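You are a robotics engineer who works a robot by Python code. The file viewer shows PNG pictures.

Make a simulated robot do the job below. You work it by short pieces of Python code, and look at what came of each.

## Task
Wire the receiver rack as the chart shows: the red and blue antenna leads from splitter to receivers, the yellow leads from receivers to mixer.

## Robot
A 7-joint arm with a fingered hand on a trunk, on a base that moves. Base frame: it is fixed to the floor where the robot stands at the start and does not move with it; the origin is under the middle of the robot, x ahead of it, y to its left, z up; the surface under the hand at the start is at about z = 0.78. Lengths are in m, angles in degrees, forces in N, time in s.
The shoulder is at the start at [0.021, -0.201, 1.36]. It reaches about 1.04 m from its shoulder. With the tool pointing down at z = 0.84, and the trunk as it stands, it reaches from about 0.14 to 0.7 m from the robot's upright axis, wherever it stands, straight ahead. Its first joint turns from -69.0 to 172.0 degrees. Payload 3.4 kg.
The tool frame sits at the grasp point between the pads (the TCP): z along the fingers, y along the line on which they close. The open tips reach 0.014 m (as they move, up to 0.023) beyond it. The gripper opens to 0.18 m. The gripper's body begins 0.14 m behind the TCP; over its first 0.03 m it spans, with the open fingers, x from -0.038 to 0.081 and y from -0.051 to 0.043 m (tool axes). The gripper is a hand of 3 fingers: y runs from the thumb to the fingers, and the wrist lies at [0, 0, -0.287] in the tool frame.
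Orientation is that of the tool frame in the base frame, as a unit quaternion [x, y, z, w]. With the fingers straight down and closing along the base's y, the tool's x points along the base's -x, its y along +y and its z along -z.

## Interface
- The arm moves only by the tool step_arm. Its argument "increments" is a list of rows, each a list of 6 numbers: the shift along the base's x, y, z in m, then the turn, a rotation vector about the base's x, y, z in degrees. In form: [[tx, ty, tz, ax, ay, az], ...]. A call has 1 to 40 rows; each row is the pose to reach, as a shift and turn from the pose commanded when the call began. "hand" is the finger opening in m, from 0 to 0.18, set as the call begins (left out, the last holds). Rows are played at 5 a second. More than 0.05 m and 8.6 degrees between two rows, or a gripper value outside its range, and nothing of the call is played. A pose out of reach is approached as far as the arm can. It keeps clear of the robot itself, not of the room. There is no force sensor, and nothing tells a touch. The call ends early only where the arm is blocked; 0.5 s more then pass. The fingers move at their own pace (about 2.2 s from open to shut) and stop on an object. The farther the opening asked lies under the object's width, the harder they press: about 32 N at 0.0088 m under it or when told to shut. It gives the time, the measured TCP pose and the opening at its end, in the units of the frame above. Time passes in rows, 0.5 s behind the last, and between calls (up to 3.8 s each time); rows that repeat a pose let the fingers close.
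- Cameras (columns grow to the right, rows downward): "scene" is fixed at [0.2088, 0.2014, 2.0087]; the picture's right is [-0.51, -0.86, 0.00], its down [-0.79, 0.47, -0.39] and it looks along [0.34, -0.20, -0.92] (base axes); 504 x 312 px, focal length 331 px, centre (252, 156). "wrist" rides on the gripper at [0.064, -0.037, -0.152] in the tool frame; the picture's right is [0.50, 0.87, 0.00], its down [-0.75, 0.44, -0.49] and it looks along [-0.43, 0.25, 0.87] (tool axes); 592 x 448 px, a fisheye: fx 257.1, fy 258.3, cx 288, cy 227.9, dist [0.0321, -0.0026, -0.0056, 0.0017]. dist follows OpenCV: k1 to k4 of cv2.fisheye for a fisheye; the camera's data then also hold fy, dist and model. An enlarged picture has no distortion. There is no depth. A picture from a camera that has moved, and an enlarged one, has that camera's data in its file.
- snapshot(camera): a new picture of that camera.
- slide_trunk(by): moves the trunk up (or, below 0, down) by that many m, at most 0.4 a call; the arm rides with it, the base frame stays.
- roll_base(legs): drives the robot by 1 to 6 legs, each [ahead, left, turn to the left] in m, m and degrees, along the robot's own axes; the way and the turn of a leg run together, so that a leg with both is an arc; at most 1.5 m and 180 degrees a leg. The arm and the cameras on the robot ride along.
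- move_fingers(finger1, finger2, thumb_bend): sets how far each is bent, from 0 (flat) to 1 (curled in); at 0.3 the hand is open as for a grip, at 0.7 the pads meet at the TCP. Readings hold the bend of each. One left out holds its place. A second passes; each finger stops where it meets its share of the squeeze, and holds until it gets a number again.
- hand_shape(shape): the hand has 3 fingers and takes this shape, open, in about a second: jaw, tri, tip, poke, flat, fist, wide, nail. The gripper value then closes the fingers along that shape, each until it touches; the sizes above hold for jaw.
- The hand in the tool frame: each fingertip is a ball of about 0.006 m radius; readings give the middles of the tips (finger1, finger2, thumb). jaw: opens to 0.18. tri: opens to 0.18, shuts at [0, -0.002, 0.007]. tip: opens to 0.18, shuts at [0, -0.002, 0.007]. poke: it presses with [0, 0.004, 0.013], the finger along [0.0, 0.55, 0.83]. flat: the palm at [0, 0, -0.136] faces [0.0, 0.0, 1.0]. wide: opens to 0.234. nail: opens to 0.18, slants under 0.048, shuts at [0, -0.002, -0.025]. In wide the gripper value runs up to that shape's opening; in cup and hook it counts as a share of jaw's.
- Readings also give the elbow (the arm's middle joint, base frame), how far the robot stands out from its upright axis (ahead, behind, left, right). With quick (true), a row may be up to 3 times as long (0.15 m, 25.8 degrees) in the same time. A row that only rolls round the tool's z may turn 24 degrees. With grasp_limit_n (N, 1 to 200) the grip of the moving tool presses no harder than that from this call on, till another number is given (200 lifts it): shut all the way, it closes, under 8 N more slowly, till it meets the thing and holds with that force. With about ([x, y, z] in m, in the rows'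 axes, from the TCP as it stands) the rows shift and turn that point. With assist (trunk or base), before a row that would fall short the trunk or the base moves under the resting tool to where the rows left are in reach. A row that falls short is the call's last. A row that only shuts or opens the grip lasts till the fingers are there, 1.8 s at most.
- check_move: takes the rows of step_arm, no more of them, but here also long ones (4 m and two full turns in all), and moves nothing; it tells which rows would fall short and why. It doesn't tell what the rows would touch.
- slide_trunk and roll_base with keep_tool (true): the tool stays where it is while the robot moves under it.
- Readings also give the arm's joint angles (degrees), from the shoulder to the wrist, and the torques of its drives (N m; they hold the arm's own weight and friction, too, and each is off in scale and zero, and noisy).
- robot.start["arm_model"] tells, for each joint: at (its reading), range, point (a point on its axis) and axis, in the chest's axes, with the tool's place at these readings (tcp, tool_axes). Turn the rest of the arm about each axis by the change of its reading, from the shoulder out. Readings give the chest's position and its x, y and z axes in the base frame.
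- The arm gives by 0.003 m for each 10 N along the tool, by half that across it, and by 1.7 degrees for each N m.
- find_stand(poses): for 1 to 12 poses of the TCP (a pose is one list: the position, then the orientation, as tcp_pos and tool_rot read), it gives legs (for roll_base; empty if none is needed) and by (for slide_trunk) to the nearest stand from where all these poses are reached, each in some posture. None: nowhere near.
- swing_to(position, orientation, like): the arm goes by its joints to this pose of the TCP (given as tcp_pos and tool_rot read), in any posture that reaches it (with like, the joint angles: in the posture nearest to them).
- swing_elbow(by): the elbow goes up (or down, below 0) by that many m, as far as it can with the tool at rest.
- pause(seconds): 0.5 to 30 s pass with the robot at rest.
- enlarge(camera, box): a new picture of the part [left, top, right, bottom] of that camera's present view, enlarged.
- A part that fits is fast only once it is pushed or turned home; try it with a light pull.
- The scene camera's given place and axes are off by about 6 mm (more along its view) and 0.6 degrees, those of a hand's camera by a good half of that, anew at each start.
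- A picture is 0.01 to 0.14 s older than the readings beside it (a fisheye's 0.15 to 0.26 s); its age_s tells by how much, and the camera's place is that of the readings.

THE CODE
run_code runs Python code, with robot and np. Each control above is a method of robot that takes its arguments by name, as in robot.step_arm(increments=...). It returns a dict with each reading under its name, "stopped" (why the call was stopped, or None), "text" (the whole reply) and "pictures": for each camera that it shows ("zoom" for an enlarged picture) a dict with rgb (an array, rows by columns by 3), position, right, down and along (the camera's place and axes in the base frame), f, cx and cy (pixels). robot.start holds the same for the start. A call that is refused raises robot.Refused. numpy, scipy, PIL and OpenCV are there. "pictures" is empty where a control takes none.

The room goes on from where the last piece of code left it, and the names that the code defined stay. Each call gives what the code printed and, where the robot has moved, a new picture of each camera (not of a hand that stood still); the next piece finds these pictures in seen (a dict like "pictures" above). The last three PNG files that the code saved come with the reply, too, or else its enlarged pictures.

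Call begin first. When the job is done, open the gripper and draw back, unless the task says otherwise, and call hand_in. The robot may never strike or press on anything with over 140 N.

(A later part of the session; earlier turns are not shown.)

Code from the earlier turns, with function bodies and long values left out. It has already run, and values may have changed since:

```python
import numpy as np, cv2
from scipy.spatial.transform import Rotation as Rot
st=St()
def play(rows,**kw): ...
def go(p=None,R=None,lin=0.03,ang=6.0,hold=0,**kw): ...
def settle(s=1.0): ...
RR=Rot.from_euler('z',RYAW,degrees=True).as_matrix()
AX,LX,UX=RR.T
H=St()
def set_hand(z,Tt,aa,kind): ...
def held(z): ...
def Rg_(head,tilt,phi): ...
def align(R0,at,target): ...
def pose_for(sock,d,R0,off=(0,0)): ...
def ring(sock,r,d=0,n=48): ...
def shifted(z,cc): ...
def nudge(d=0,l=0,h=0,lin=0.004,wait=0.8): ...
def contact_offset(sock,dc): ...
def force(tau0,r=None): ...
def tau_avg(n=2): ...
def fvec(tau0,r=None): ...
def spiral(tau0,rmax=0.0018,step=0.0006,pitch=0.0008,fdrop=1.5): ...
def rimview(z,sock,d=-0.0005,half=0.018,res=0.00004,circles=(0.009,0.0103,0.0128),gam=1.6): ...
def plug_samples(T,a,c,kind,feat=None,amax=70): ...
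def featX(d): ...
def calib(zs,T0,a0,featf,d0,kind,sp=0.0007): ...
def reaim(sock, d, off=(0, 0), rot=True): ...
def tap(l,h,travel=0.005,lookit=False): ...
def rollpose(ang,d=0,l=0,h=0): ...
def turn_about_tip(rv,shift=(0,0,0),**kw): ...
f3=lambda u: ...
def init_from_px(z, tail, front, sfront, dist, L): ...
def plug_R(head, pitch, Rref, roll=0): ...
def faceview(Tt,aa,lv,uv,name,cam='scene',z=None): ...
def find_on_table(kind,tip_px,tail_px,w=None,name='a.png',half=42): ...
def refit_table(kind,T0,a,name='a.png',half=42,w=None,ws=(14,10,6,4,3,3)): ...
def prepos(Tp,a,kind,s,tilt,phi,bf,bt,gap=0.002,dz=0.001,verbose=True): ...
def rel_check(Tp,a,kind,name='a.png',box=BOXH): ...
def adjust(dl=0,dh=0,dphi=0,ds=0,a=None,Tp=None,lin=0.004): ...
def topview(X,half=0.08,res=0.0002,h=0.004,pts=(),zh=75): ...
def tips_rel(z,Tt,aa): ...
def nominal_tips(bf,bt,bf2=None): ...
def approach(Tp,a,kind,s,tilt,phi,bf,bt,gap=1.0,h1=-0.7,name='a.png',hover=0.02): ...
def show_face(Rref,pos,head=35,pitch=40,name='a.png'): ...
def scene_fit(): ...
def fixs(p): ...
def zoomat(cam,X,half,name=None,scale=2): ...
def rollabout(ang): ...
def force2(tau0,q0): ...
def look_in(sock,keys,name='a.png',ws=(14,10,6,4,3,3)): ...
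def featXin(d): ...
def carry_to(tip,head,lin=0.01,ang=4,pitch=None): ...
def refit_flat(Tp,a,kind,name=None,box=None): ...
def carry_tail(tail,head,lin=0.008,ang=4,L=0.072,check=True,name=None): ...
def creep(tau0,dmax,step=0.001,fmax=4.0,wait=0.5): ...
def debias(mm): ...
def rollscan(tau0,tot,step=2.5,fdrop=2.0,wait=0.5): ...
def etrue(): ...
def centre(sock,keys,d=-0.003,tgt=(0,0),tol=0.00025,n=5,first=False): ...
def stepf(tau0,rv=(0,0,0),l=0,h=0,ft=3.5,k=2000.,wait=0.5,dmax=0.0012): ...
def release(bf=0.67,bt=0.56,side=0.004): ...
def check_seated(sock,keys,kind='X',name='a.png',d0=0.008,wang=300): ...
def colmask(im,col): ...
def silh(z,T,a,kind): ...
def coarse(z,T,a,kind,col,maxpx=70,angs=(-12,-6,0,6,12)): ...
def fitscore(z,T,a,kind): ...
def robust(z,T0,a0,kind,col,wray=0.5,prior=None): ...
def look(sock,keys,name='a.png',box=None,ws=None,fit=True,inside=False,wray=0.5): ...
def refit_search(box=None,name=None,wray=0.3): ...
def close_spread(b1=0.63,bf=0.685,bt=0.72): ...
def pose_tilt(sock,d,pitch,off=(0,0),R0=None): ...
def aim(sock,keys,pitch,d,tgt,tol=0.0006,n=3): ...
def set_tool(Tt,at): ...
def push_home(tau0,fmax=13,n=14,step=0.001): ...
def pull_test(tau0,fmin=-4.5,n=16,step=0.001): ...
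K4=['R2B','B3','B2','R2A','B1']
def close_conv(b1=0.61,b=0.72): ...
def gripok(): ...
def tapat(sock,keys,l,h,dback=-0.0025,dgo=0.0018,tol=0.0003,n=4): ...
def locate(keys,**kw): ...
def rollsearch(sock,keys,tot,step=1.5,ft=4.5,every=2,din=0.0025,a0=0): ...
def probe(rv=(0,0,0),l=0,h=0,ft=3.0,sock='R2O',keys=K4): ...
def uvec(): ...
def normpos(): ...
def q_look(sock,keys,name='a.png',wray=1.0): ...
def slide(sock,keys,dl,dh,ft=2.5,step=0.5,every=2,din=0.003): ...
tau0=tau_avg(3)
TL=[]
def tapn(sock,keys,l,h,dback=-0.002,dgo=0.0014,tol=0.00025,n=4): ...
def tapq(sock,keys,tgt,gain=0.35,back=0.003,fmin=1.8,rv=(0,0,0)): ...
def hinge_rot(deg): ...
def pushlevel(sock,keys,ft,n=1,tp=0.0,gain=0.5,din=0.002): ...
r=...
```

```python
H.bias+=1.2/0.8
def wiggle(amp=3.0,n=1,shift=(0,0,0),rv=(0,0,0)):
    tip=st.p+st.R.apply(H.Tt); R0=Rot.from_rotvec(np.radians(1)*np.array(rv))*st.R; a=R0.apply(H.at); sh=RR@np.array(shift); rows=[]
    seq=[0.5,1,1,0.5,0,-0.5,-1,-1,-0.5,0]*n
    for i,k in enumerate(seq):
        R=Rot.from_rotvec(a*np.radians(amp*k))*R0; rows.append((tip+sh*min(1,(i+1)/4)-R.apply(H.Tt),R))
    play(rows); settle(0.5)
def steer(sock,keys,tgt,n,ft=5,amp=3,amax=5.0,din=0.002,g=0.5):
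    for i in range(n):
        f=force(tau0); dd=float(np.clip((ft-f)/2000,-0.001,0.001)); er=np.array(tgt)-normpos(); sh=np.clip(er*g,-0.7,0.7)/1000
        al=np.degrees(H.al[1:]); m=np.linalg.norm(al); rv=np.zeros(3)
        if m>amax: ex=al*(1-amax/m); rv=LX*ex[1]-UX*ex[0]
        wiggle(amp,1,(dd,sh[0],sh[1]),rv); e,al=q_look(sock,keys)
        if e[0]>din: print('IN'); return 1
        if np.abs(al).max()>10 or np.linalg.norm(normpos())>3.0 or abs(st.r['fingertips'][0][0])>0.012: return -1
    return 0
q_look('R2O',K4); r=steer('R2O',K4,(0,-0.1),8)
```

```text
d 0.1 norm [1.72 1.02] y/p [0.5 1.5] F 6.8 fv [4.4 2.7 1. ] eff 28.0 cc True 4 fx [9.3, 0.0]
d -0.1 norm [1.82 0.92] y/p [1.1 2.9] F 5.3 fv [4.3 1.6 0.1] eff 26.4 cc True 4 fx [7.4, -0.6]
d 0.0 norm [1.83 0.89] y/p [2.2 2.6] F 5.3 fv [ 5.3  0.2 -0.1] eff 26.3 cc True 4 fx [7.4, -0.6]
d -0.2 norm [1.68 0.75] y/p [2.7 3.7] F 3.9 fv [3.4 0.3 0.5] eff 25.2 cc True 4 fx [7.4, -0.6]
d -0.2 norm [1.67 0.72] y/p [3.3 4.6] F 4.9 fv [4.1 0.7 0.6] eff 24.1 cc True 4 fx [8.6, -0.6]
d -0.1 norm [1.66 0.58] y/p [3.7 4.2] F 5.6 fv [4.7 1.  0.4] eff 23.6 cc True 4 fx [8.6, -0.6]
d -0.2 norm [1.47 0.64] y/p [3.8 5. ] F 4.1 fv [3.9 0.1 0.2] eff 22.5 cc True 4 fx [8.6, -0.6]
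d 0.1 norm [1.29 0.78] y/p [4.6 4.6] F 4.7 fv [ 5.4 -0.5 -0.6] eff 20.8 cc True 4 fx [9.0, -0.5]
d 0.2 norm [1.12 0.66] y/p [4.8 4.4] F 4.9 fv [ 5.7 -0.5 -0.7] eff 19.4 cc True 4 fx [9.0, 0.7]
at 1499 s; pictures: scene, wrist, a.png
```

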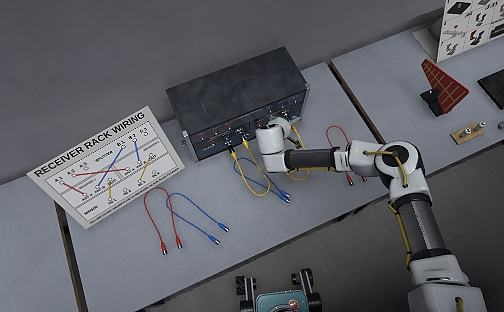

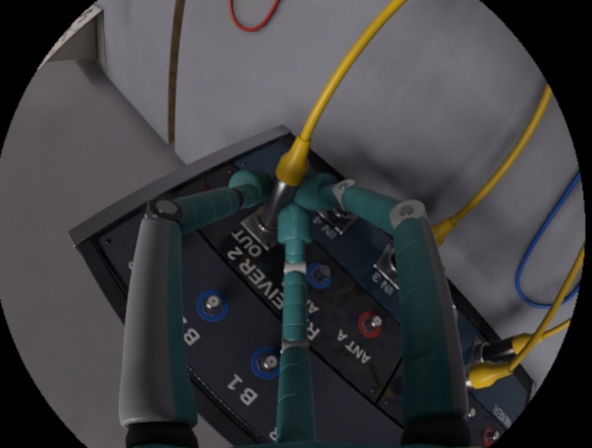

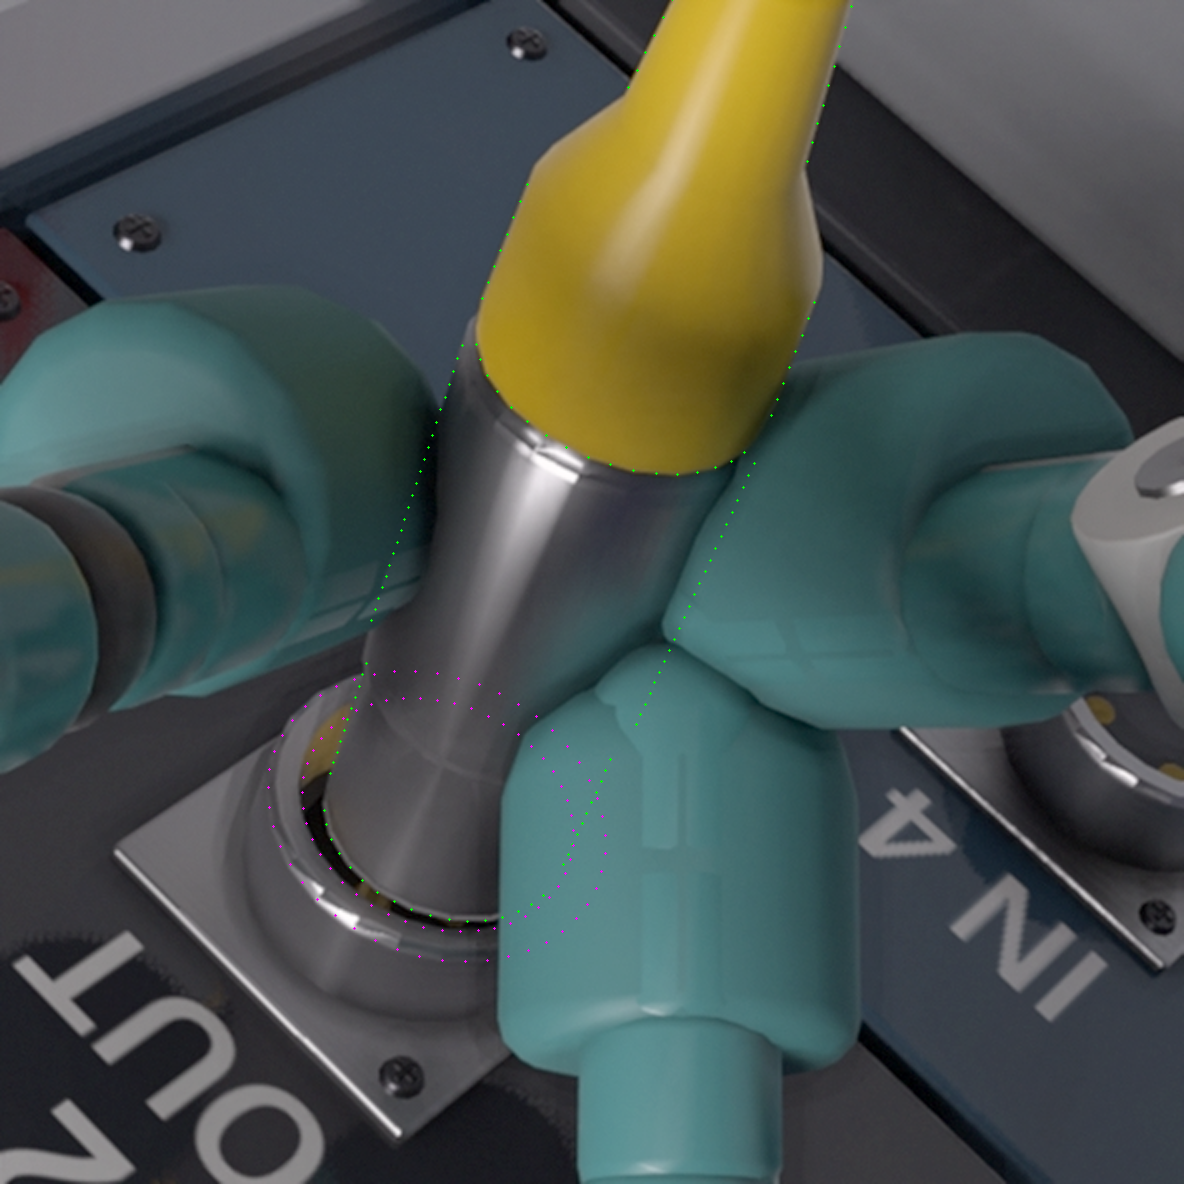

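```python
for i in range(6):
    nudge(d=-0.0005,wait=0.5); e,al=q_look('R2O',K4)
    if force(tau0)<0.8 or e[0]<-0.0005: break
for i in range(3):
    nudge(l=-0.0004,h=-0.0003,wait=0.5); e,al=q_look('R2O',K4)
```

```text
d -0.0 norm [0.99 0.58] y/p [4.6 5. ] F 3.2 fv [ 3.7 -0.5 -0.3] eff 19.0 cc True 4 fx [9.0, -0.8]
d -0.1 norm [0.96 0.55] y/p [4.5 5. ] F 2.9 fv [ 4.3 -1.3 -1.1] eff 19.0 cc True 4 fx [9.0, -0.8]
d -0.1 norm [1.04 0.57] y/p [3.6 4.3] F 2.7 fv [ 2.5 -0.1  0.4] eff 20.1 cc True 4 fx [9.8, -0.8]
d -0.2 norm [0.92 0.49] y/p [3.8 5.2] F 2.2 fv [ 2.6 -0.6 -0.1] eff 19.3 cc True 4 fx [9.8, -0.8]
d -0.2 norm [-0.57  1.4 ] y/p [-0.4  5.8] F 0.7 fv [ 0.3 -0.4  1. ] eff 21.2 cc True 4 fx [7.5, -1.6]
d -0.2 norm [-0.62  1.34] y/p [0.3 6.4] F 1.5 fv [ 2.8 -2.  -0.2] eff 20.3 cc True 4 fx [7.5, -1.6]
d -0.2 norm [-0.62  1.35] y/p [0.3 6.4] F 1.0 fv [ 2.1 -2.   0.2] eff 20.2 cc True 4 fx [7.5, -1.6]
d -0.4 norm [-0.69  1.22] y/p [1.6 7. ] F 0.7 fv [ 1.7 -2.2  0.4] eff 19.0 cc True 4 fx [7.5, -1.6]
at 1506 s; pictures: scene, wrist, a.png
```

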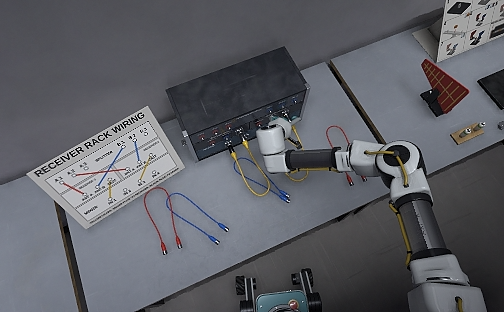

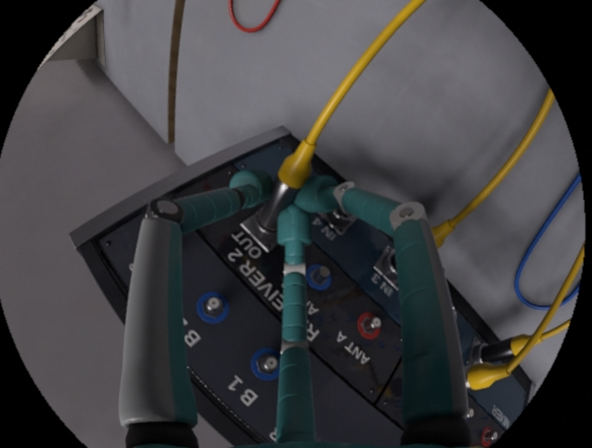

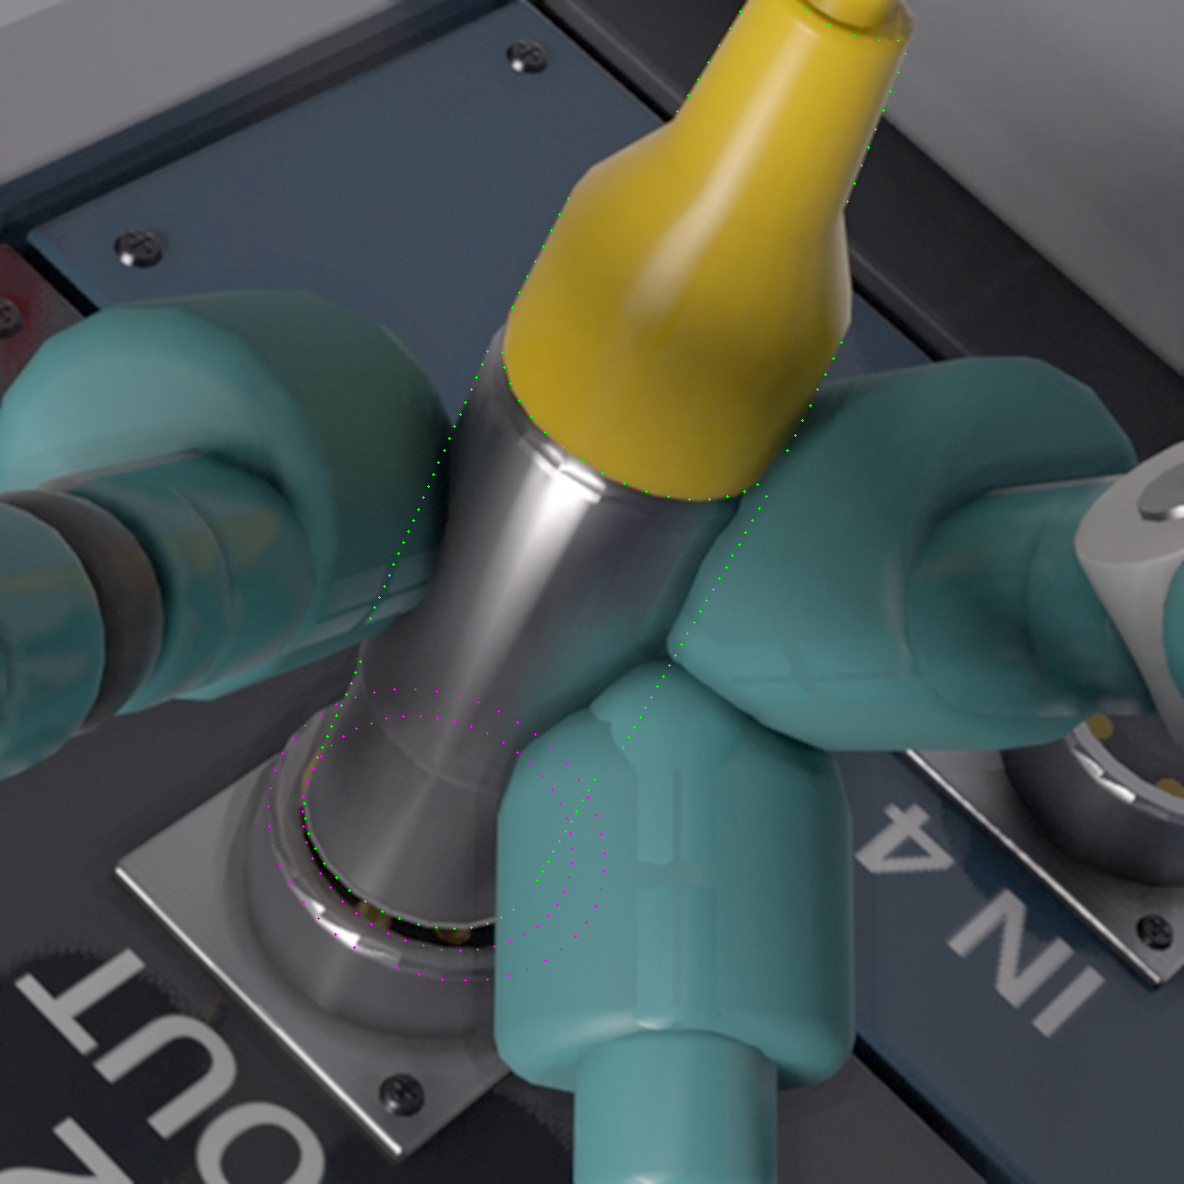

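```python
nudge(d=-0.0004,l=0.0006,wait=0.5); e,al=q_look('R2O',K4); print((e*1000).round(2))
for i in range(6):
    n=normpos(); f=force(tau0)
    nudge(d=(-0.0003 if f>1.2 else 0),l=float(np.clip(-e[1]*0.5,-0.0004,0.0004)),h=-0.0005,wait=0.5); e,al=q_look('R2O',K4); print('     ',(e*1000).round(2))
    if e[2]<-0.0008: break
```

```text
d -0.5 norm [-0.74  1.25] y/p [1.7 7.3] F -0.6 fv [ 0.6 -1.9 -0. ] eff 18.8 cc True 4 fx [7.5, -1.6]
[-0.53 -0.58  1.61]
d -0.6 norm [-0.74  1.19] y/p [1.9 7.6] F -0.9 fv [-0.8 -1.2  0.9] eff 18.4 cc True 4 fx [7.5, -1.6]
      [-0.58 -0.57  1.58]
d -0.4 norm [-0.57  1.04] y/p [0.9 8.7] F -0.8 fv [-0.5 -0.5 -0.1] eff 18.0 cc True 4 fx [6.9, -1.6]
      [-0.39 -0.45  1.3 ]
d -0.3 norm [-0.52  1.06] y/p [0.6 8.8] F -0.7 fv [-0.8 -0.1  0.3] eff 18.1 cc True 4 fx [6.9, -1.6]
      [-0.31 -0.42  1.27]
d -0.2 norm [-0.27  0.48] y/p [0.6 9.7] F -1.2 fv [-0.1 -0.9 -0.9] eff 17.3 cc True 4 fx [6.5, -1.9]
      [-0.24 -0.19  0.64]
d -0.4 norm [-0.21  0.11] y/p [ 1.4 11.1] F -1.5 fv [-0.6 -0.9 -0.5] eff 15.6 cc True 4 fx [6.5, -1.9]
      [-0.38 -0.09  0.37]
d -0.5 norm [-0.23 -0.  ] y/p [ 1.5 11.3] F -1.6 fv [-1.1 -0.5 -0.4] eff 15.4 cc True 4 fx [6.5, -1.9]
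      [-0.51 -0.08  0.34]
at 1513 s; pictures: scene, wrist, a.png
```

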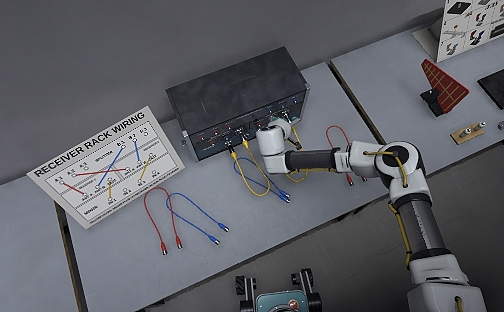

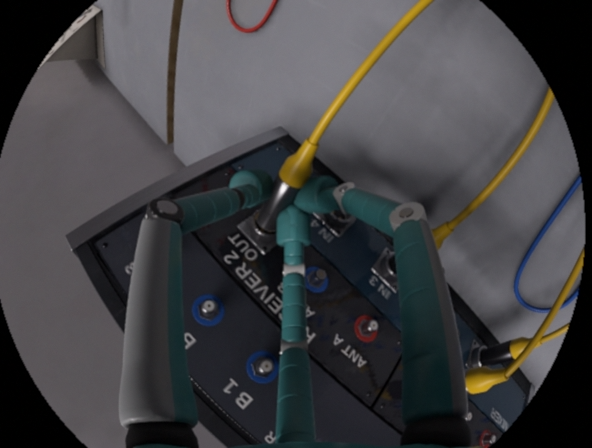

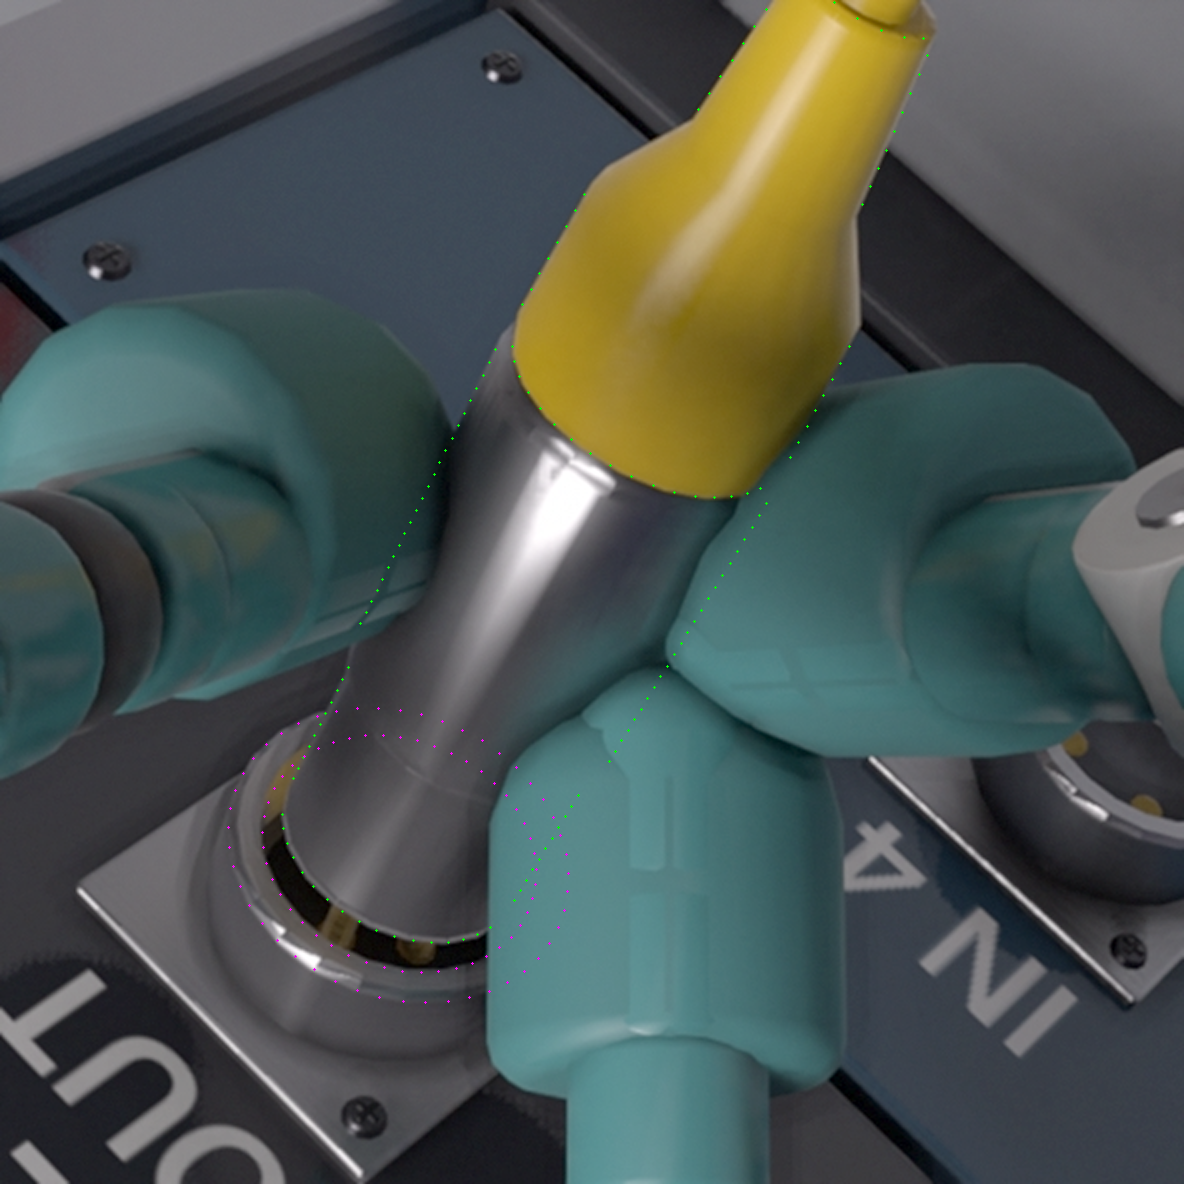

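```python
tau0=tau_avg(2)
for i in range(6):
    nudge(d=0.0006,wait=0.5); e,al=q_look('R2O',K4); print('     ',(e*1000).round(2))
    if force(tau0)>3.5 or e[0]>0.003: break
```

```text
d -0.1 norm [-0.18  0.39] y/p [ 1.3 11.3] F 1.6 fv [ 2.2 -0.4 -0.5] eff 15.5 cc True 3 fx [6.5, -2.6]
      [-0.13 -0.14  0.48]
d 0.1 norm [-0.02  0.38] y/p [ 1.6 12.7] F 2.7 fv [ 3.3 -0.3 -0.7] eff 14.2 cc True 4 fx [6.5, -2.6]
      [ 0.11 -0.05  0.31]
d 0.1 norm [-0.01  0.42] y/p [ 1.5 12.6] F 3.2 fv [ 3.6 -0.2 -0.4] eff 14.3 cc True 3 fx [6.5, -1.7]
      [ 0.12 -0.04  0.34]
d 0.2 norm [-0.05  0.39] y/p [ 1.6 12.9] F 4.6 fv [ 5.9 -1.1 -1. ] eff 13.9 cc True 4 fx [8.3, -1.7]
      [ 0.17 -0.1   0.28]
at 1518 s; pictures: scene, wrist, a.png
```

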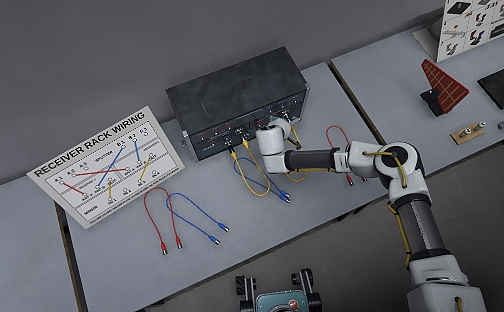

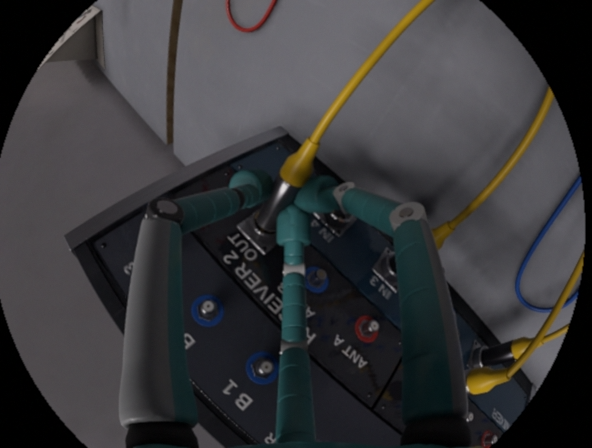

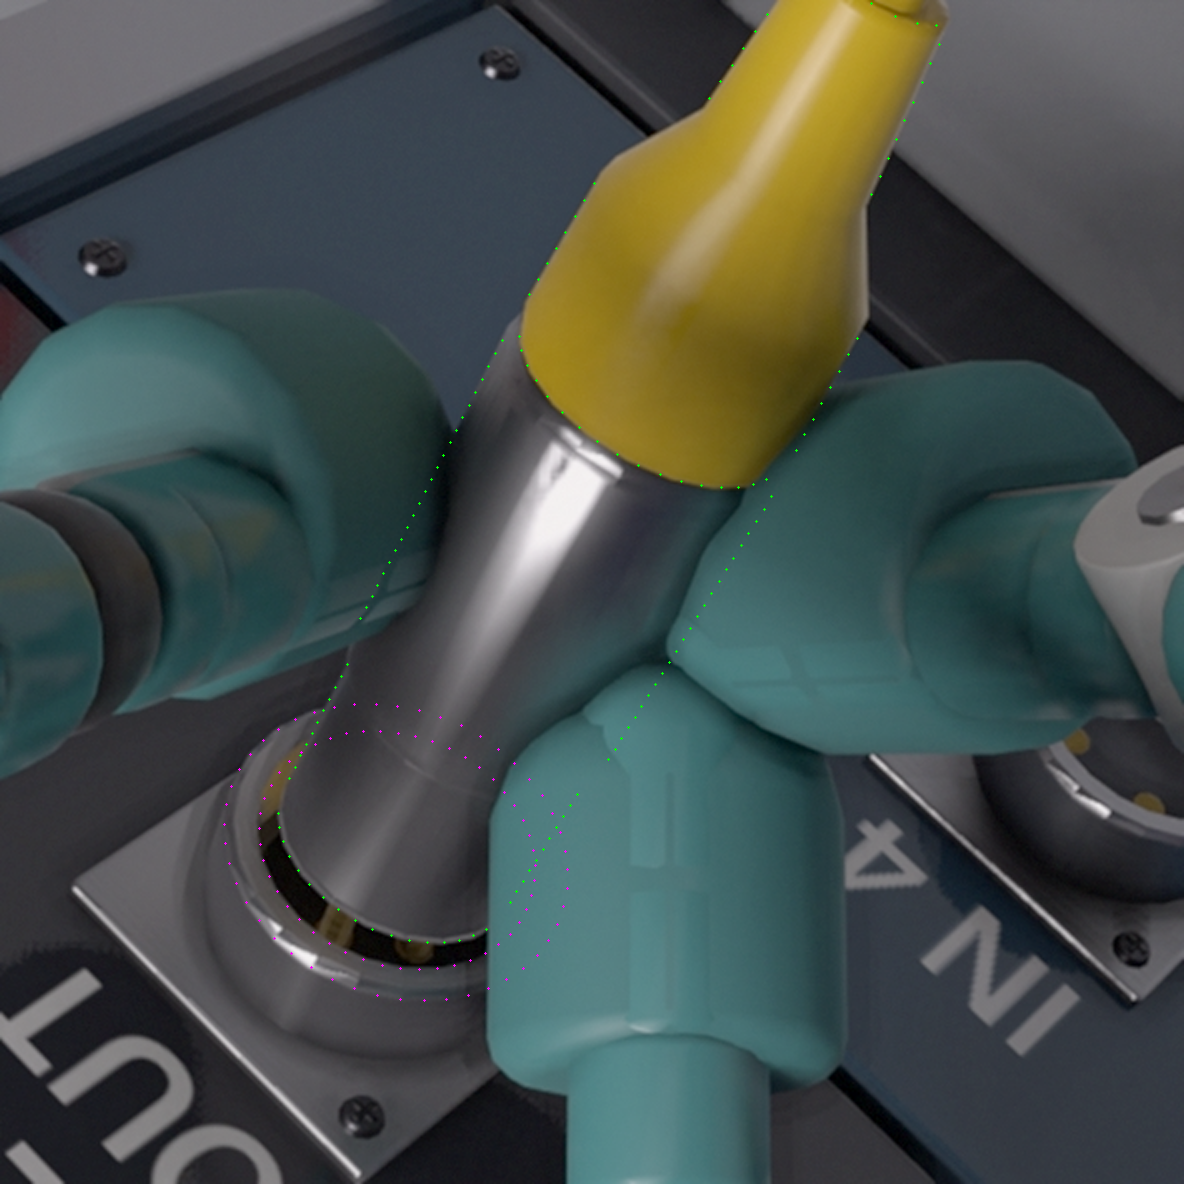

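```python
def lever(sock,keys,ft,n,tp=0.0,rot=0.5,stepdeg=2.0,din=0.002):
    for i in range(n):
        al=np.degrees(H.al[1:])-np.array([0,tp]); m=np.linalg.norm(al); ex=al*min(1,stepdeg/max(m,1e-6))
        L=abs(H.Tt@H.at); sh=np.radians(ex)*(1-rot)*L; rv=(LX*ex[1]-UX*ex[0])*rot
        stepf(tau0,rv=rv,l=sh[0],h=sh[1],ft=ft,dmax=0.001); e,a=q_look(sock,keys)
        if e[0]>din: print('IN'); return 1
        if np.abs(a).max()>18 or np.linalg.norm(normpos())>2.5 or abs(st.r['fingertips'][0][0])>0.0125: return -1
    return 0
r=lever('R2O',K4,9,3,stepdeg=1.0)
if r==0: r=lever('R2O',K4,11,6,stepdeg=2.0)
```

```text
d 0.1 norm [-0.04  0.42] y/p [ 0.1 12.4] F 7.0 fv [ 8.9 -2.1 -1.2] eff 15.0 cc True 4 fx [8.3, -1.7]
d 0.1 norm [-0.12  0.46] y/p [-0.  12.2] F 7.2 fv [ 8.6 -1.5 -1. ] eff 14.5 cc True 4 fx [8.3, -1.7]
d 0.3 norm [-0.15  0.71] y/p [-1.  10.9] F 8.5 fv [ 9.3 -1.4 -0.1] eff 15.6 cc True 4 fx [8.3, -1.7]
d 0.5 norm [-0.18  0.72] y/p [-1.1 10. ] F 9.2 fv [10.8 -2.3 -0.6] eff 15.6 cc True 4 fx [8.3, -1.7]
d 0.8 norm [-0.08  0.84] y/p [-1.2  9.9] F 10.7 fv [12.6 -2.5 -1.1] eff 15.1 cc True 3 fx [8.3, -1.7]
d 1.6 norm [-0.13  0.9 ] y/p [-0.7  8.9] F 11.5 fv [14.  -4.1 -0.9] eff 14.8 cc True 3 fx [8.3, -1.7]
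d 1.5 norm [-0.26  0.76] y/p [-0.8  6.3] F 12.3 fv [13.3 -2.3 -0. ] eff 15.9 cc True 4 fx [8.3, -1.3]
d 1.6 norm [-0.16  0.71] y/p [-0.4  5. ] F 11.3 fv [12.6 -3.   0.1] eff 16.4 cc True 3 fx [8.3, -1.3]
d 1.4 norm [-0.13  0.56] y/p [-0.3  3.5] F 12.0 fv [12.9 -2.3  0.1] eff 16.9 cc True 4 fx [8.3, -1.3]
at 1529 s; pictures: scene, wrist, a.png
```

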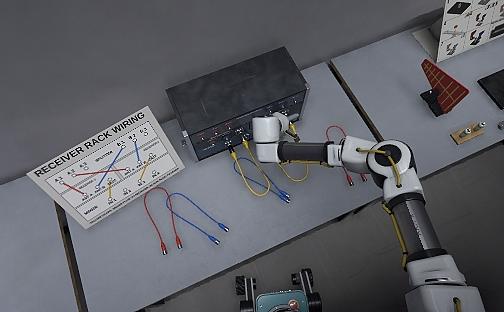

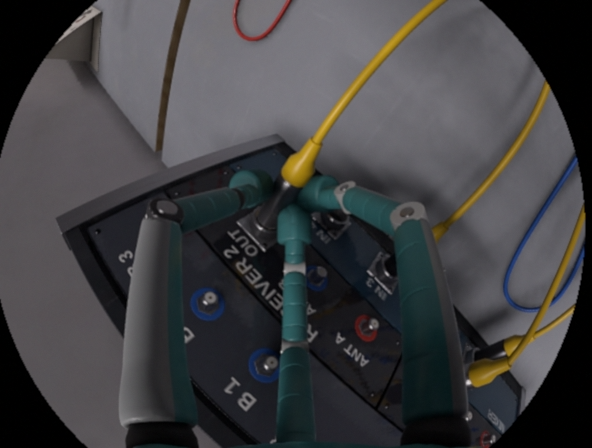

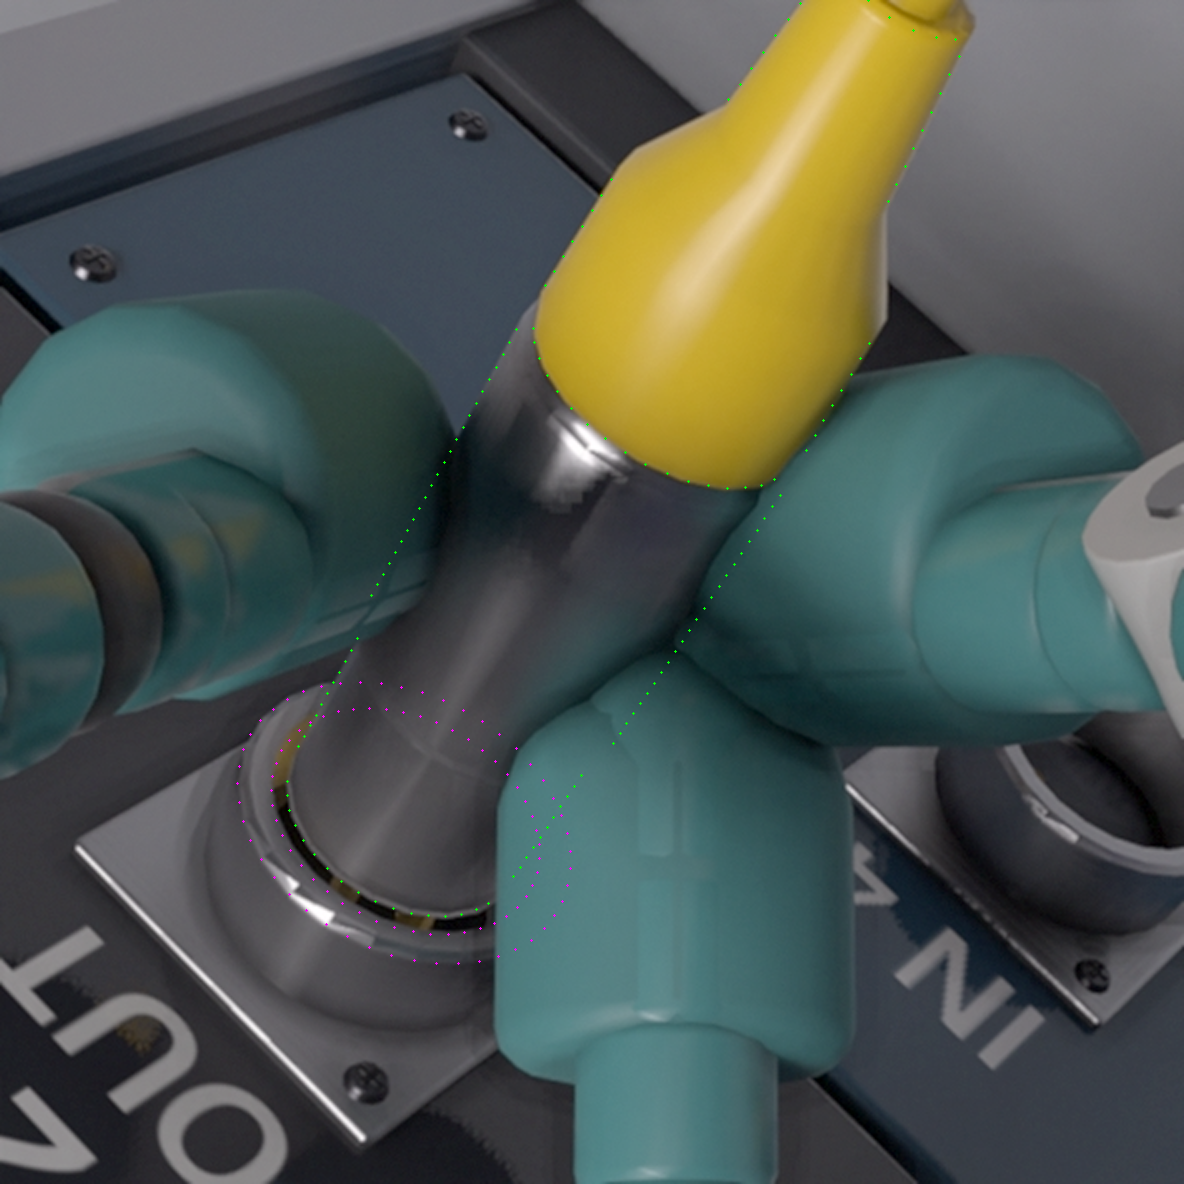

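```python
def lever2(sock,keys,ft,tgt,n=3,rot=0.3,stepdeg=2.5,din=0.003,tol=1.0):
    for i in range(n):
        al=np.degrees(H.al[1:])-np.array(tgt); m=np.linalg.norm(al)
        if m<tol and i>0: break
        ex=al*min(1,stepdeg/max(m,1e-6))
        L=abs(H.Tt@H.at); sh=np.radians(ex)*(1-rot)*L; rv=(LX*ex[1]-UX*ex[0])*rot
        stepf(tau0,rv=rv,l=sh[0],h=sh[1],ft=ft,dmax=0.001); e,a=q_look(sock,keys)
        if e[0]>din: print('IN'); return 1
        if np.abs(a).max()>18 or np.linalg.norm(normpos())>2.5 or abs(st.r['fingertips'][0][0])>0.0125: return -1
    return 0
for tg in [(0,0),(0,-4)]:
    r=lever2('R2O',K4,12,tg,n=3,rot=0.0)
    if r: break
```

```text
d 1.1 norm [-0.32  0.6 ] y/p [0. 1.] F 12.0 fv [12.7 -2.6  1. ] eff 18.9 cc True 4 fx [8.3, -0.7]
d 1.1 norm [-0.4   0.78] y/p [0.1 0.3] F 12.0 fv [11.5 -1.8  2.5] eff 19.4 cc True 4 fx [8.3, -0.7]
d 1.1 norm [-0.89  1.28] y/p [ 0.4 -0.1] F 11.0 fv [10.5 -1.9  2.5] eff 19.6 cc True 4 fx [8.3, -0.7]
d 0.6 norm [-0.97  1.68] y/p [ 0.5 -0.4] F 11.4 fv [11.  -2.1  2.4] eff 19.8 cc True 4 fx [9.4, -0.7]
at 1533 s; pictures: scene, wrist, a.png
```

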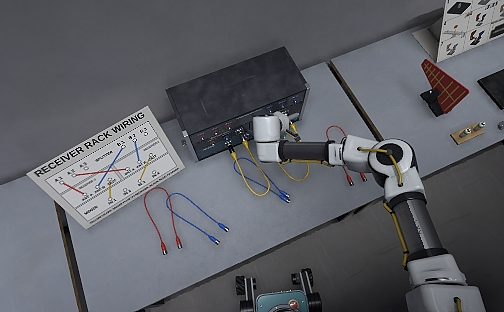

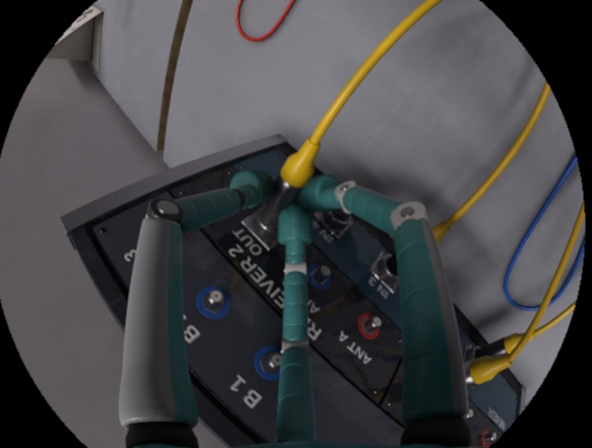

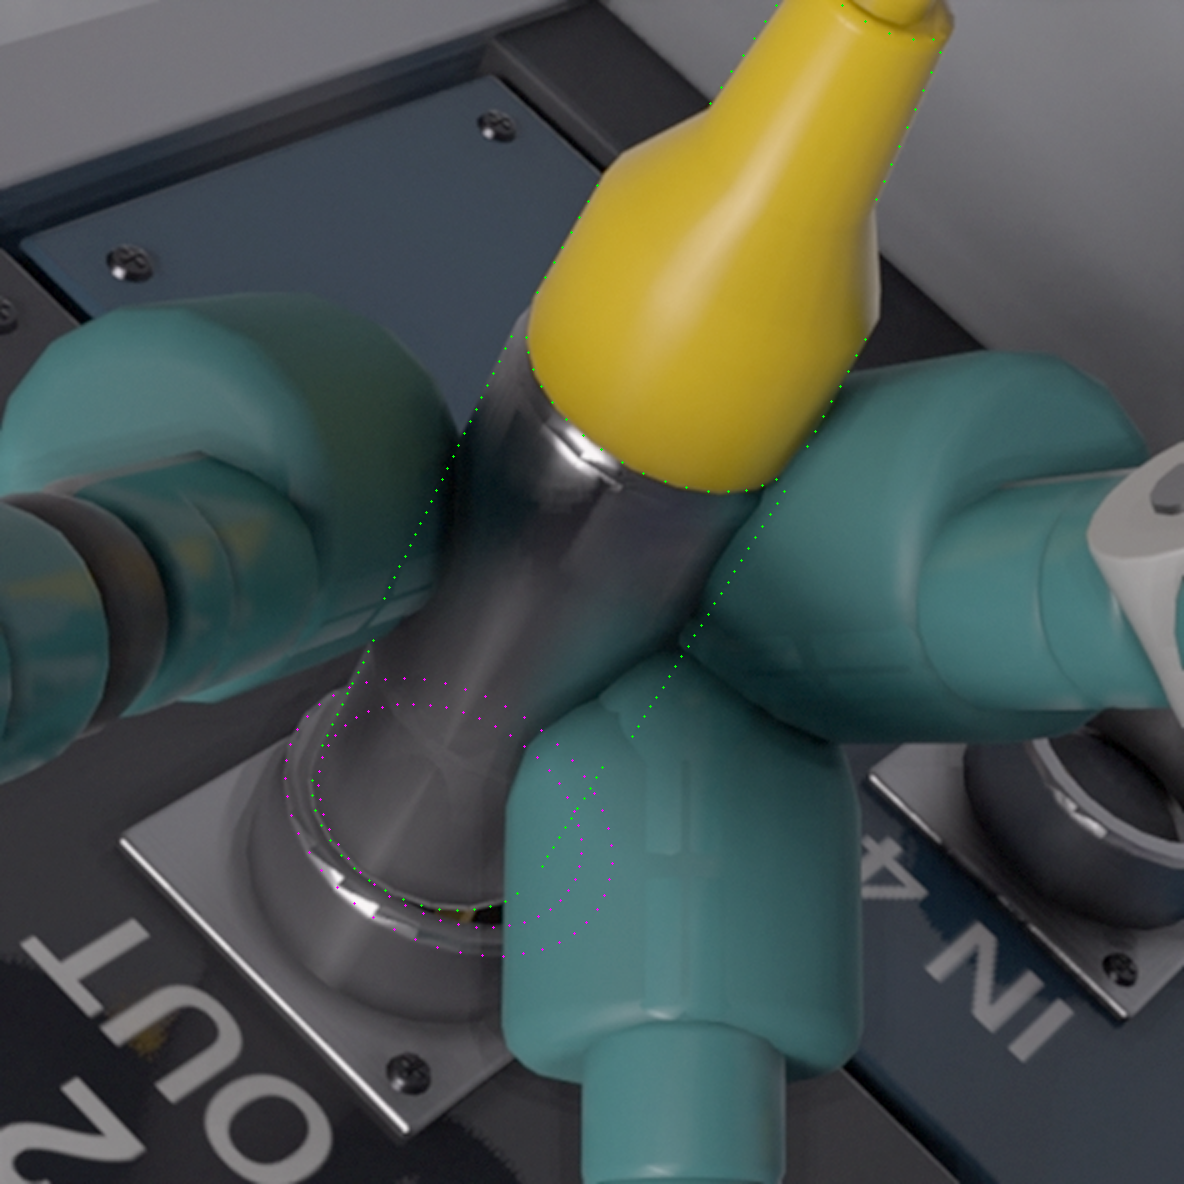

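```python
def glide(sock,keys,tgt,ft=10,n=14,step=0.45,tol=0.15,amax=3.0):
    d0=etrue()[0]; adv=0
    for i in range(n):
        er=np.array(tgt)-normpos(); m=np.linalg.norm(er)
        if m<tol: break
        sh=er/m*min(step,max(m,0.3))/1000
        al=np.degrees(H.al[1:]); ma=np.linalg.norm(al); rv=np.zeros(3)
        if ma>amax: ex=al*(1-amax/ma)*0.7; rv=LX*ex[1]-UX*ex[0]
        dd,f=stepf(tau0,rv=rv,l=sh[0],h=sh[1],ft=ft,dmax=0.0008); e,a=q_look(sock,keys)
        if e[0]>0.003 or f<ft*0.45: print('IN?'); return 1
        if np.abs(a).max()>9 or np.linalg.norm(normpos())>3 or abs(st.r['fingertips'][0][0])>0.0125: return -1
    return 0
r=glide('R2O',K4,(0.1,-0.3),n=18)
```

```text
d 0.4 norm [-1.   1.7] y/p [ 0.6 -0.7] F 11.7 fv [11.4 -2.   2.4] eff 20.0 cc True 4 fx [9.4, -0.7]
d 0.4 norm [-0.93  1.82] y/p [ 0.4 -0.4] F 10.9 fv [10.3 -1.2  2.2] eff 19.9 cc True 4 fx [7.6, -0.7]
d 0.4 norm [-0.92  1.79] y/p [ 0.3 -0.6] F 8.6 fv [ 7.  -0.1  3.1] eff 20.2 cc True 3 fx [7.6, -0.7]
d 0.6 norm [-0.96  1.94] y/p [ 0.3 -0. ] F 9.8 fv [ 9.7 -0.7  0.8] eff 19.7 cc True 4 fx [7.6, -0.7]
d 1.1 norm [-0.77  3.7 ] y/p [0.6 2.1] F 9.8 fv [ 9.3 -0.3  1.2] eff 17.7 cc True 4 fx [7.6, -0.7]
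at 1537 s; pictures: scene, wrist, a.png
```

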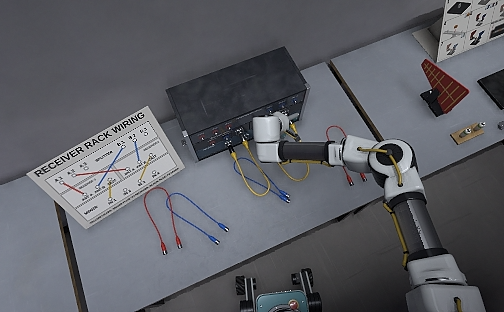

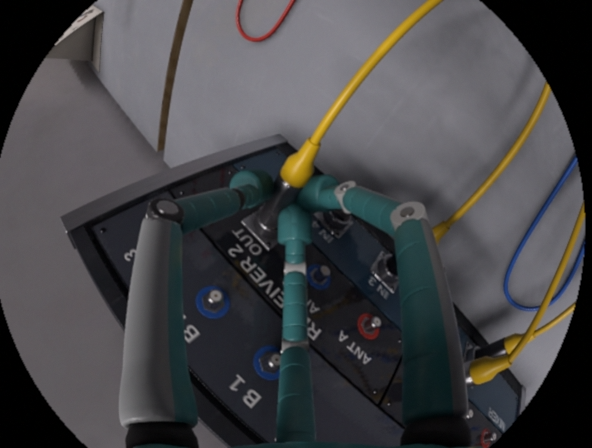

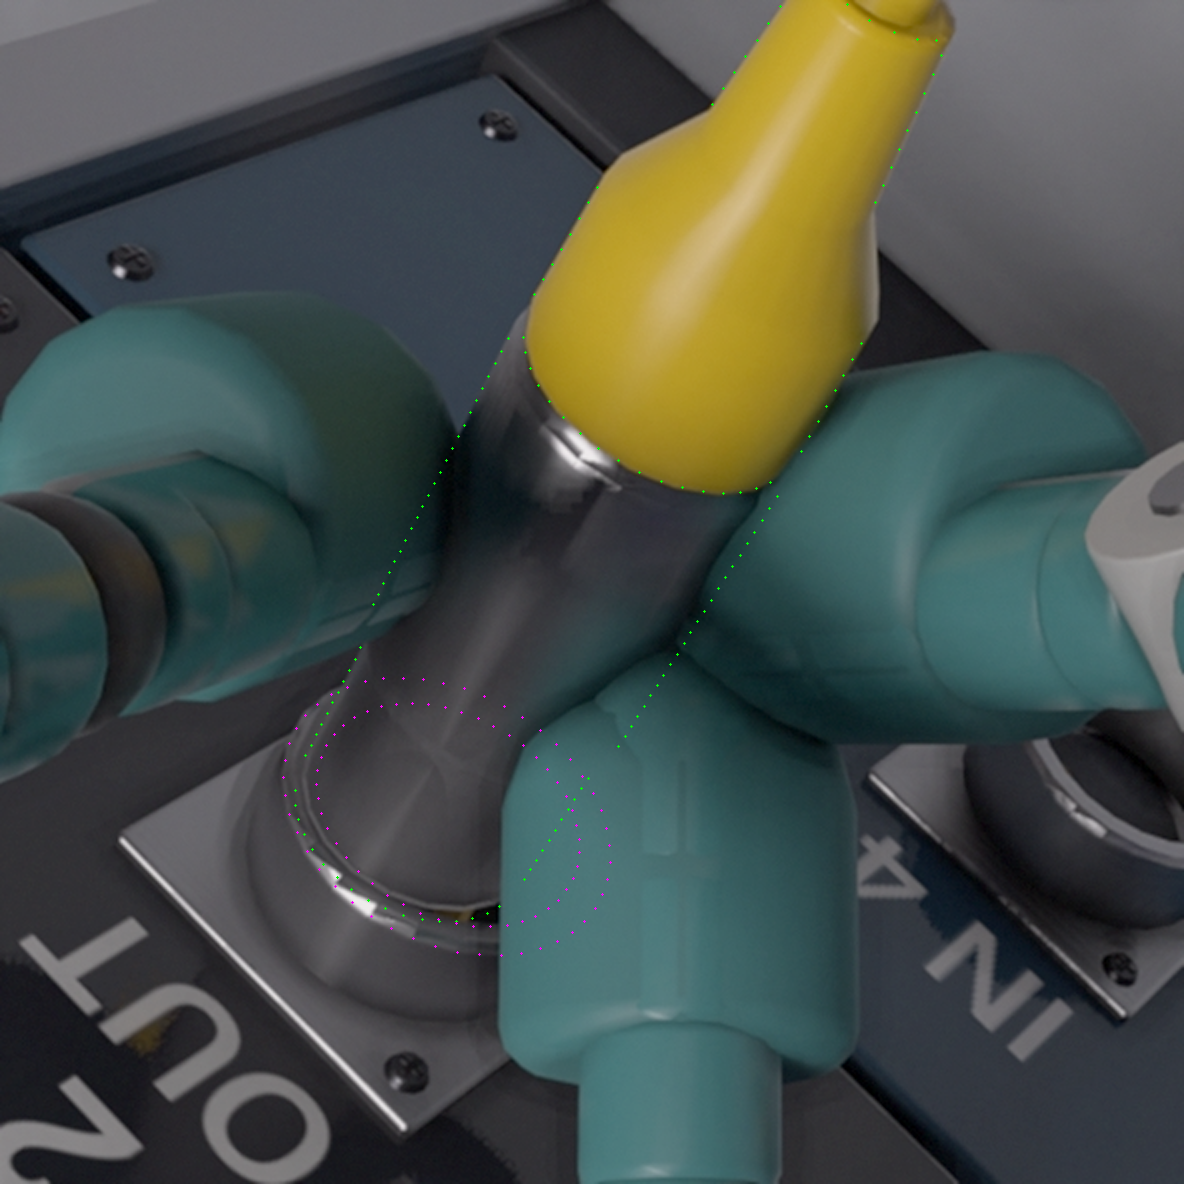

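```python
dR=Rot.from_rotvec(LX*np.radians(2.3)); Tw,aw=held(H.z); tail=Tw-aw*0.045; a2=dR.apply(aw); set_hand(H.z,tail+a2*0.0443,a2,'X')
for i in range(3): stepf(tau0,l=0.0002,h=-0.0004,ft=10,dmax=0.0008)
q_look('R2O',K4)
if normpos()[1]<2.5: r=glide('R2O',K4,(0.1,-0.3),n=14)
```

```text
d 1.2 norm [-1.17  2.17] y/p [-0.2  0.9] F 9.7 fv [10.4 -0.6 -1.1] eff 19.2 cc True 4 fx [7.6, -0.7]
d 1.1 norm [-1.17  2.17] y/p [-0.2  0.9] F 9.6 fv [10.  -0.  -0.7] eff 19.2 cc True 4 fx [7.6, -0.7]
d 1.5 norm [-1.21  2.15] y/p [-0.7  1.6] F 10.0 fv [10.4  0.1 -0.9] eff 18.8 cc True 4 fx [7.6, -1.2]
d 1.1 norm [-0.91  1.81] y/p [-1.   2.1] F 10.2 fv [10.8  0.4 -1.6] eff 18.5 cc True 4 fx [7.6, -1.2]
d 1.2 norm [-1.12  1.83] y/p [-1.8  3.1] F 9.0 fv [ 9.8  0.2 -1.9] eff 18.1 cc True 4 fx [7.6, -1.0]
d 1.5 norm [-1.17  1.9 ] y/p [-1.5  2.7] F 9.3 fv [ 9.9  0.5 -1.7] eff 17.7 cc True 4 fx [7.6, -1.0]
d 1.0 norm [-0.84  1.74] y/p [-1.2  2.4] F 9.4 fv [10.   0.4 -1.8] eff 17.9 cc True 4 fx [7.6, -1.0]
d 1.4 norm [-1.18  1.81] y/p [-2.1  3.4] F 11.2 fv [12.2  0.4 -2.3] eff 17.3 cc True 4 fx [7.6, -1.0]
d 1.4 norm [-1.27  1.8 ] y/p [-1.6  2.9] F 11.5 fv [13.  -0.2 -2.8] eff 17.6 cc True 3 fx [7.6, -1.0]
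d 1.3 norm [-1.15  1.79] y/p [-1.9  3.4] F 10.0 fv [11.4  0.3 -3. ] eff 17.1 cc True 3 fx [7.6, -1.0]
d 1.2 norm [-1.24  1.39] y/p [-1.8  2.8] F 9.6 fv [10.6  0.3 -2.3] eff 17.0 cc True 3 fx [7.6, -1.0]
d 1.3 norm [-1.2  1.5] y/p [-1.9  3. ] F 10.7 fv [11.9  0.5 -3.1] eff 16.9 cc True 4 fx [7.6, -1.0]
d 1.5 norm [-1.17  1.43] y/p [-2.5  4. ] F 9.8 fv [11.2  0.3 -3. ] eff 16.4 cc True 4 fx [7.6, -1.0]
d 1.3 norm [-1.01  1.21] y/p [-1.8  2.9] F 10.1 fv [10.9  1.1 -2.6] eff 16.2 cc True 3 fx [7.6, -1.0]
d 1.4 norm [-1.08  1.4 ] y/p [-1.8  3. ] F 10.6 fv [12.   0.7 -3.5] eff 16.1 cc True 3 fx [7.6, -1.0]
at 1553 s; pictures: scene, wrist, a.png
```

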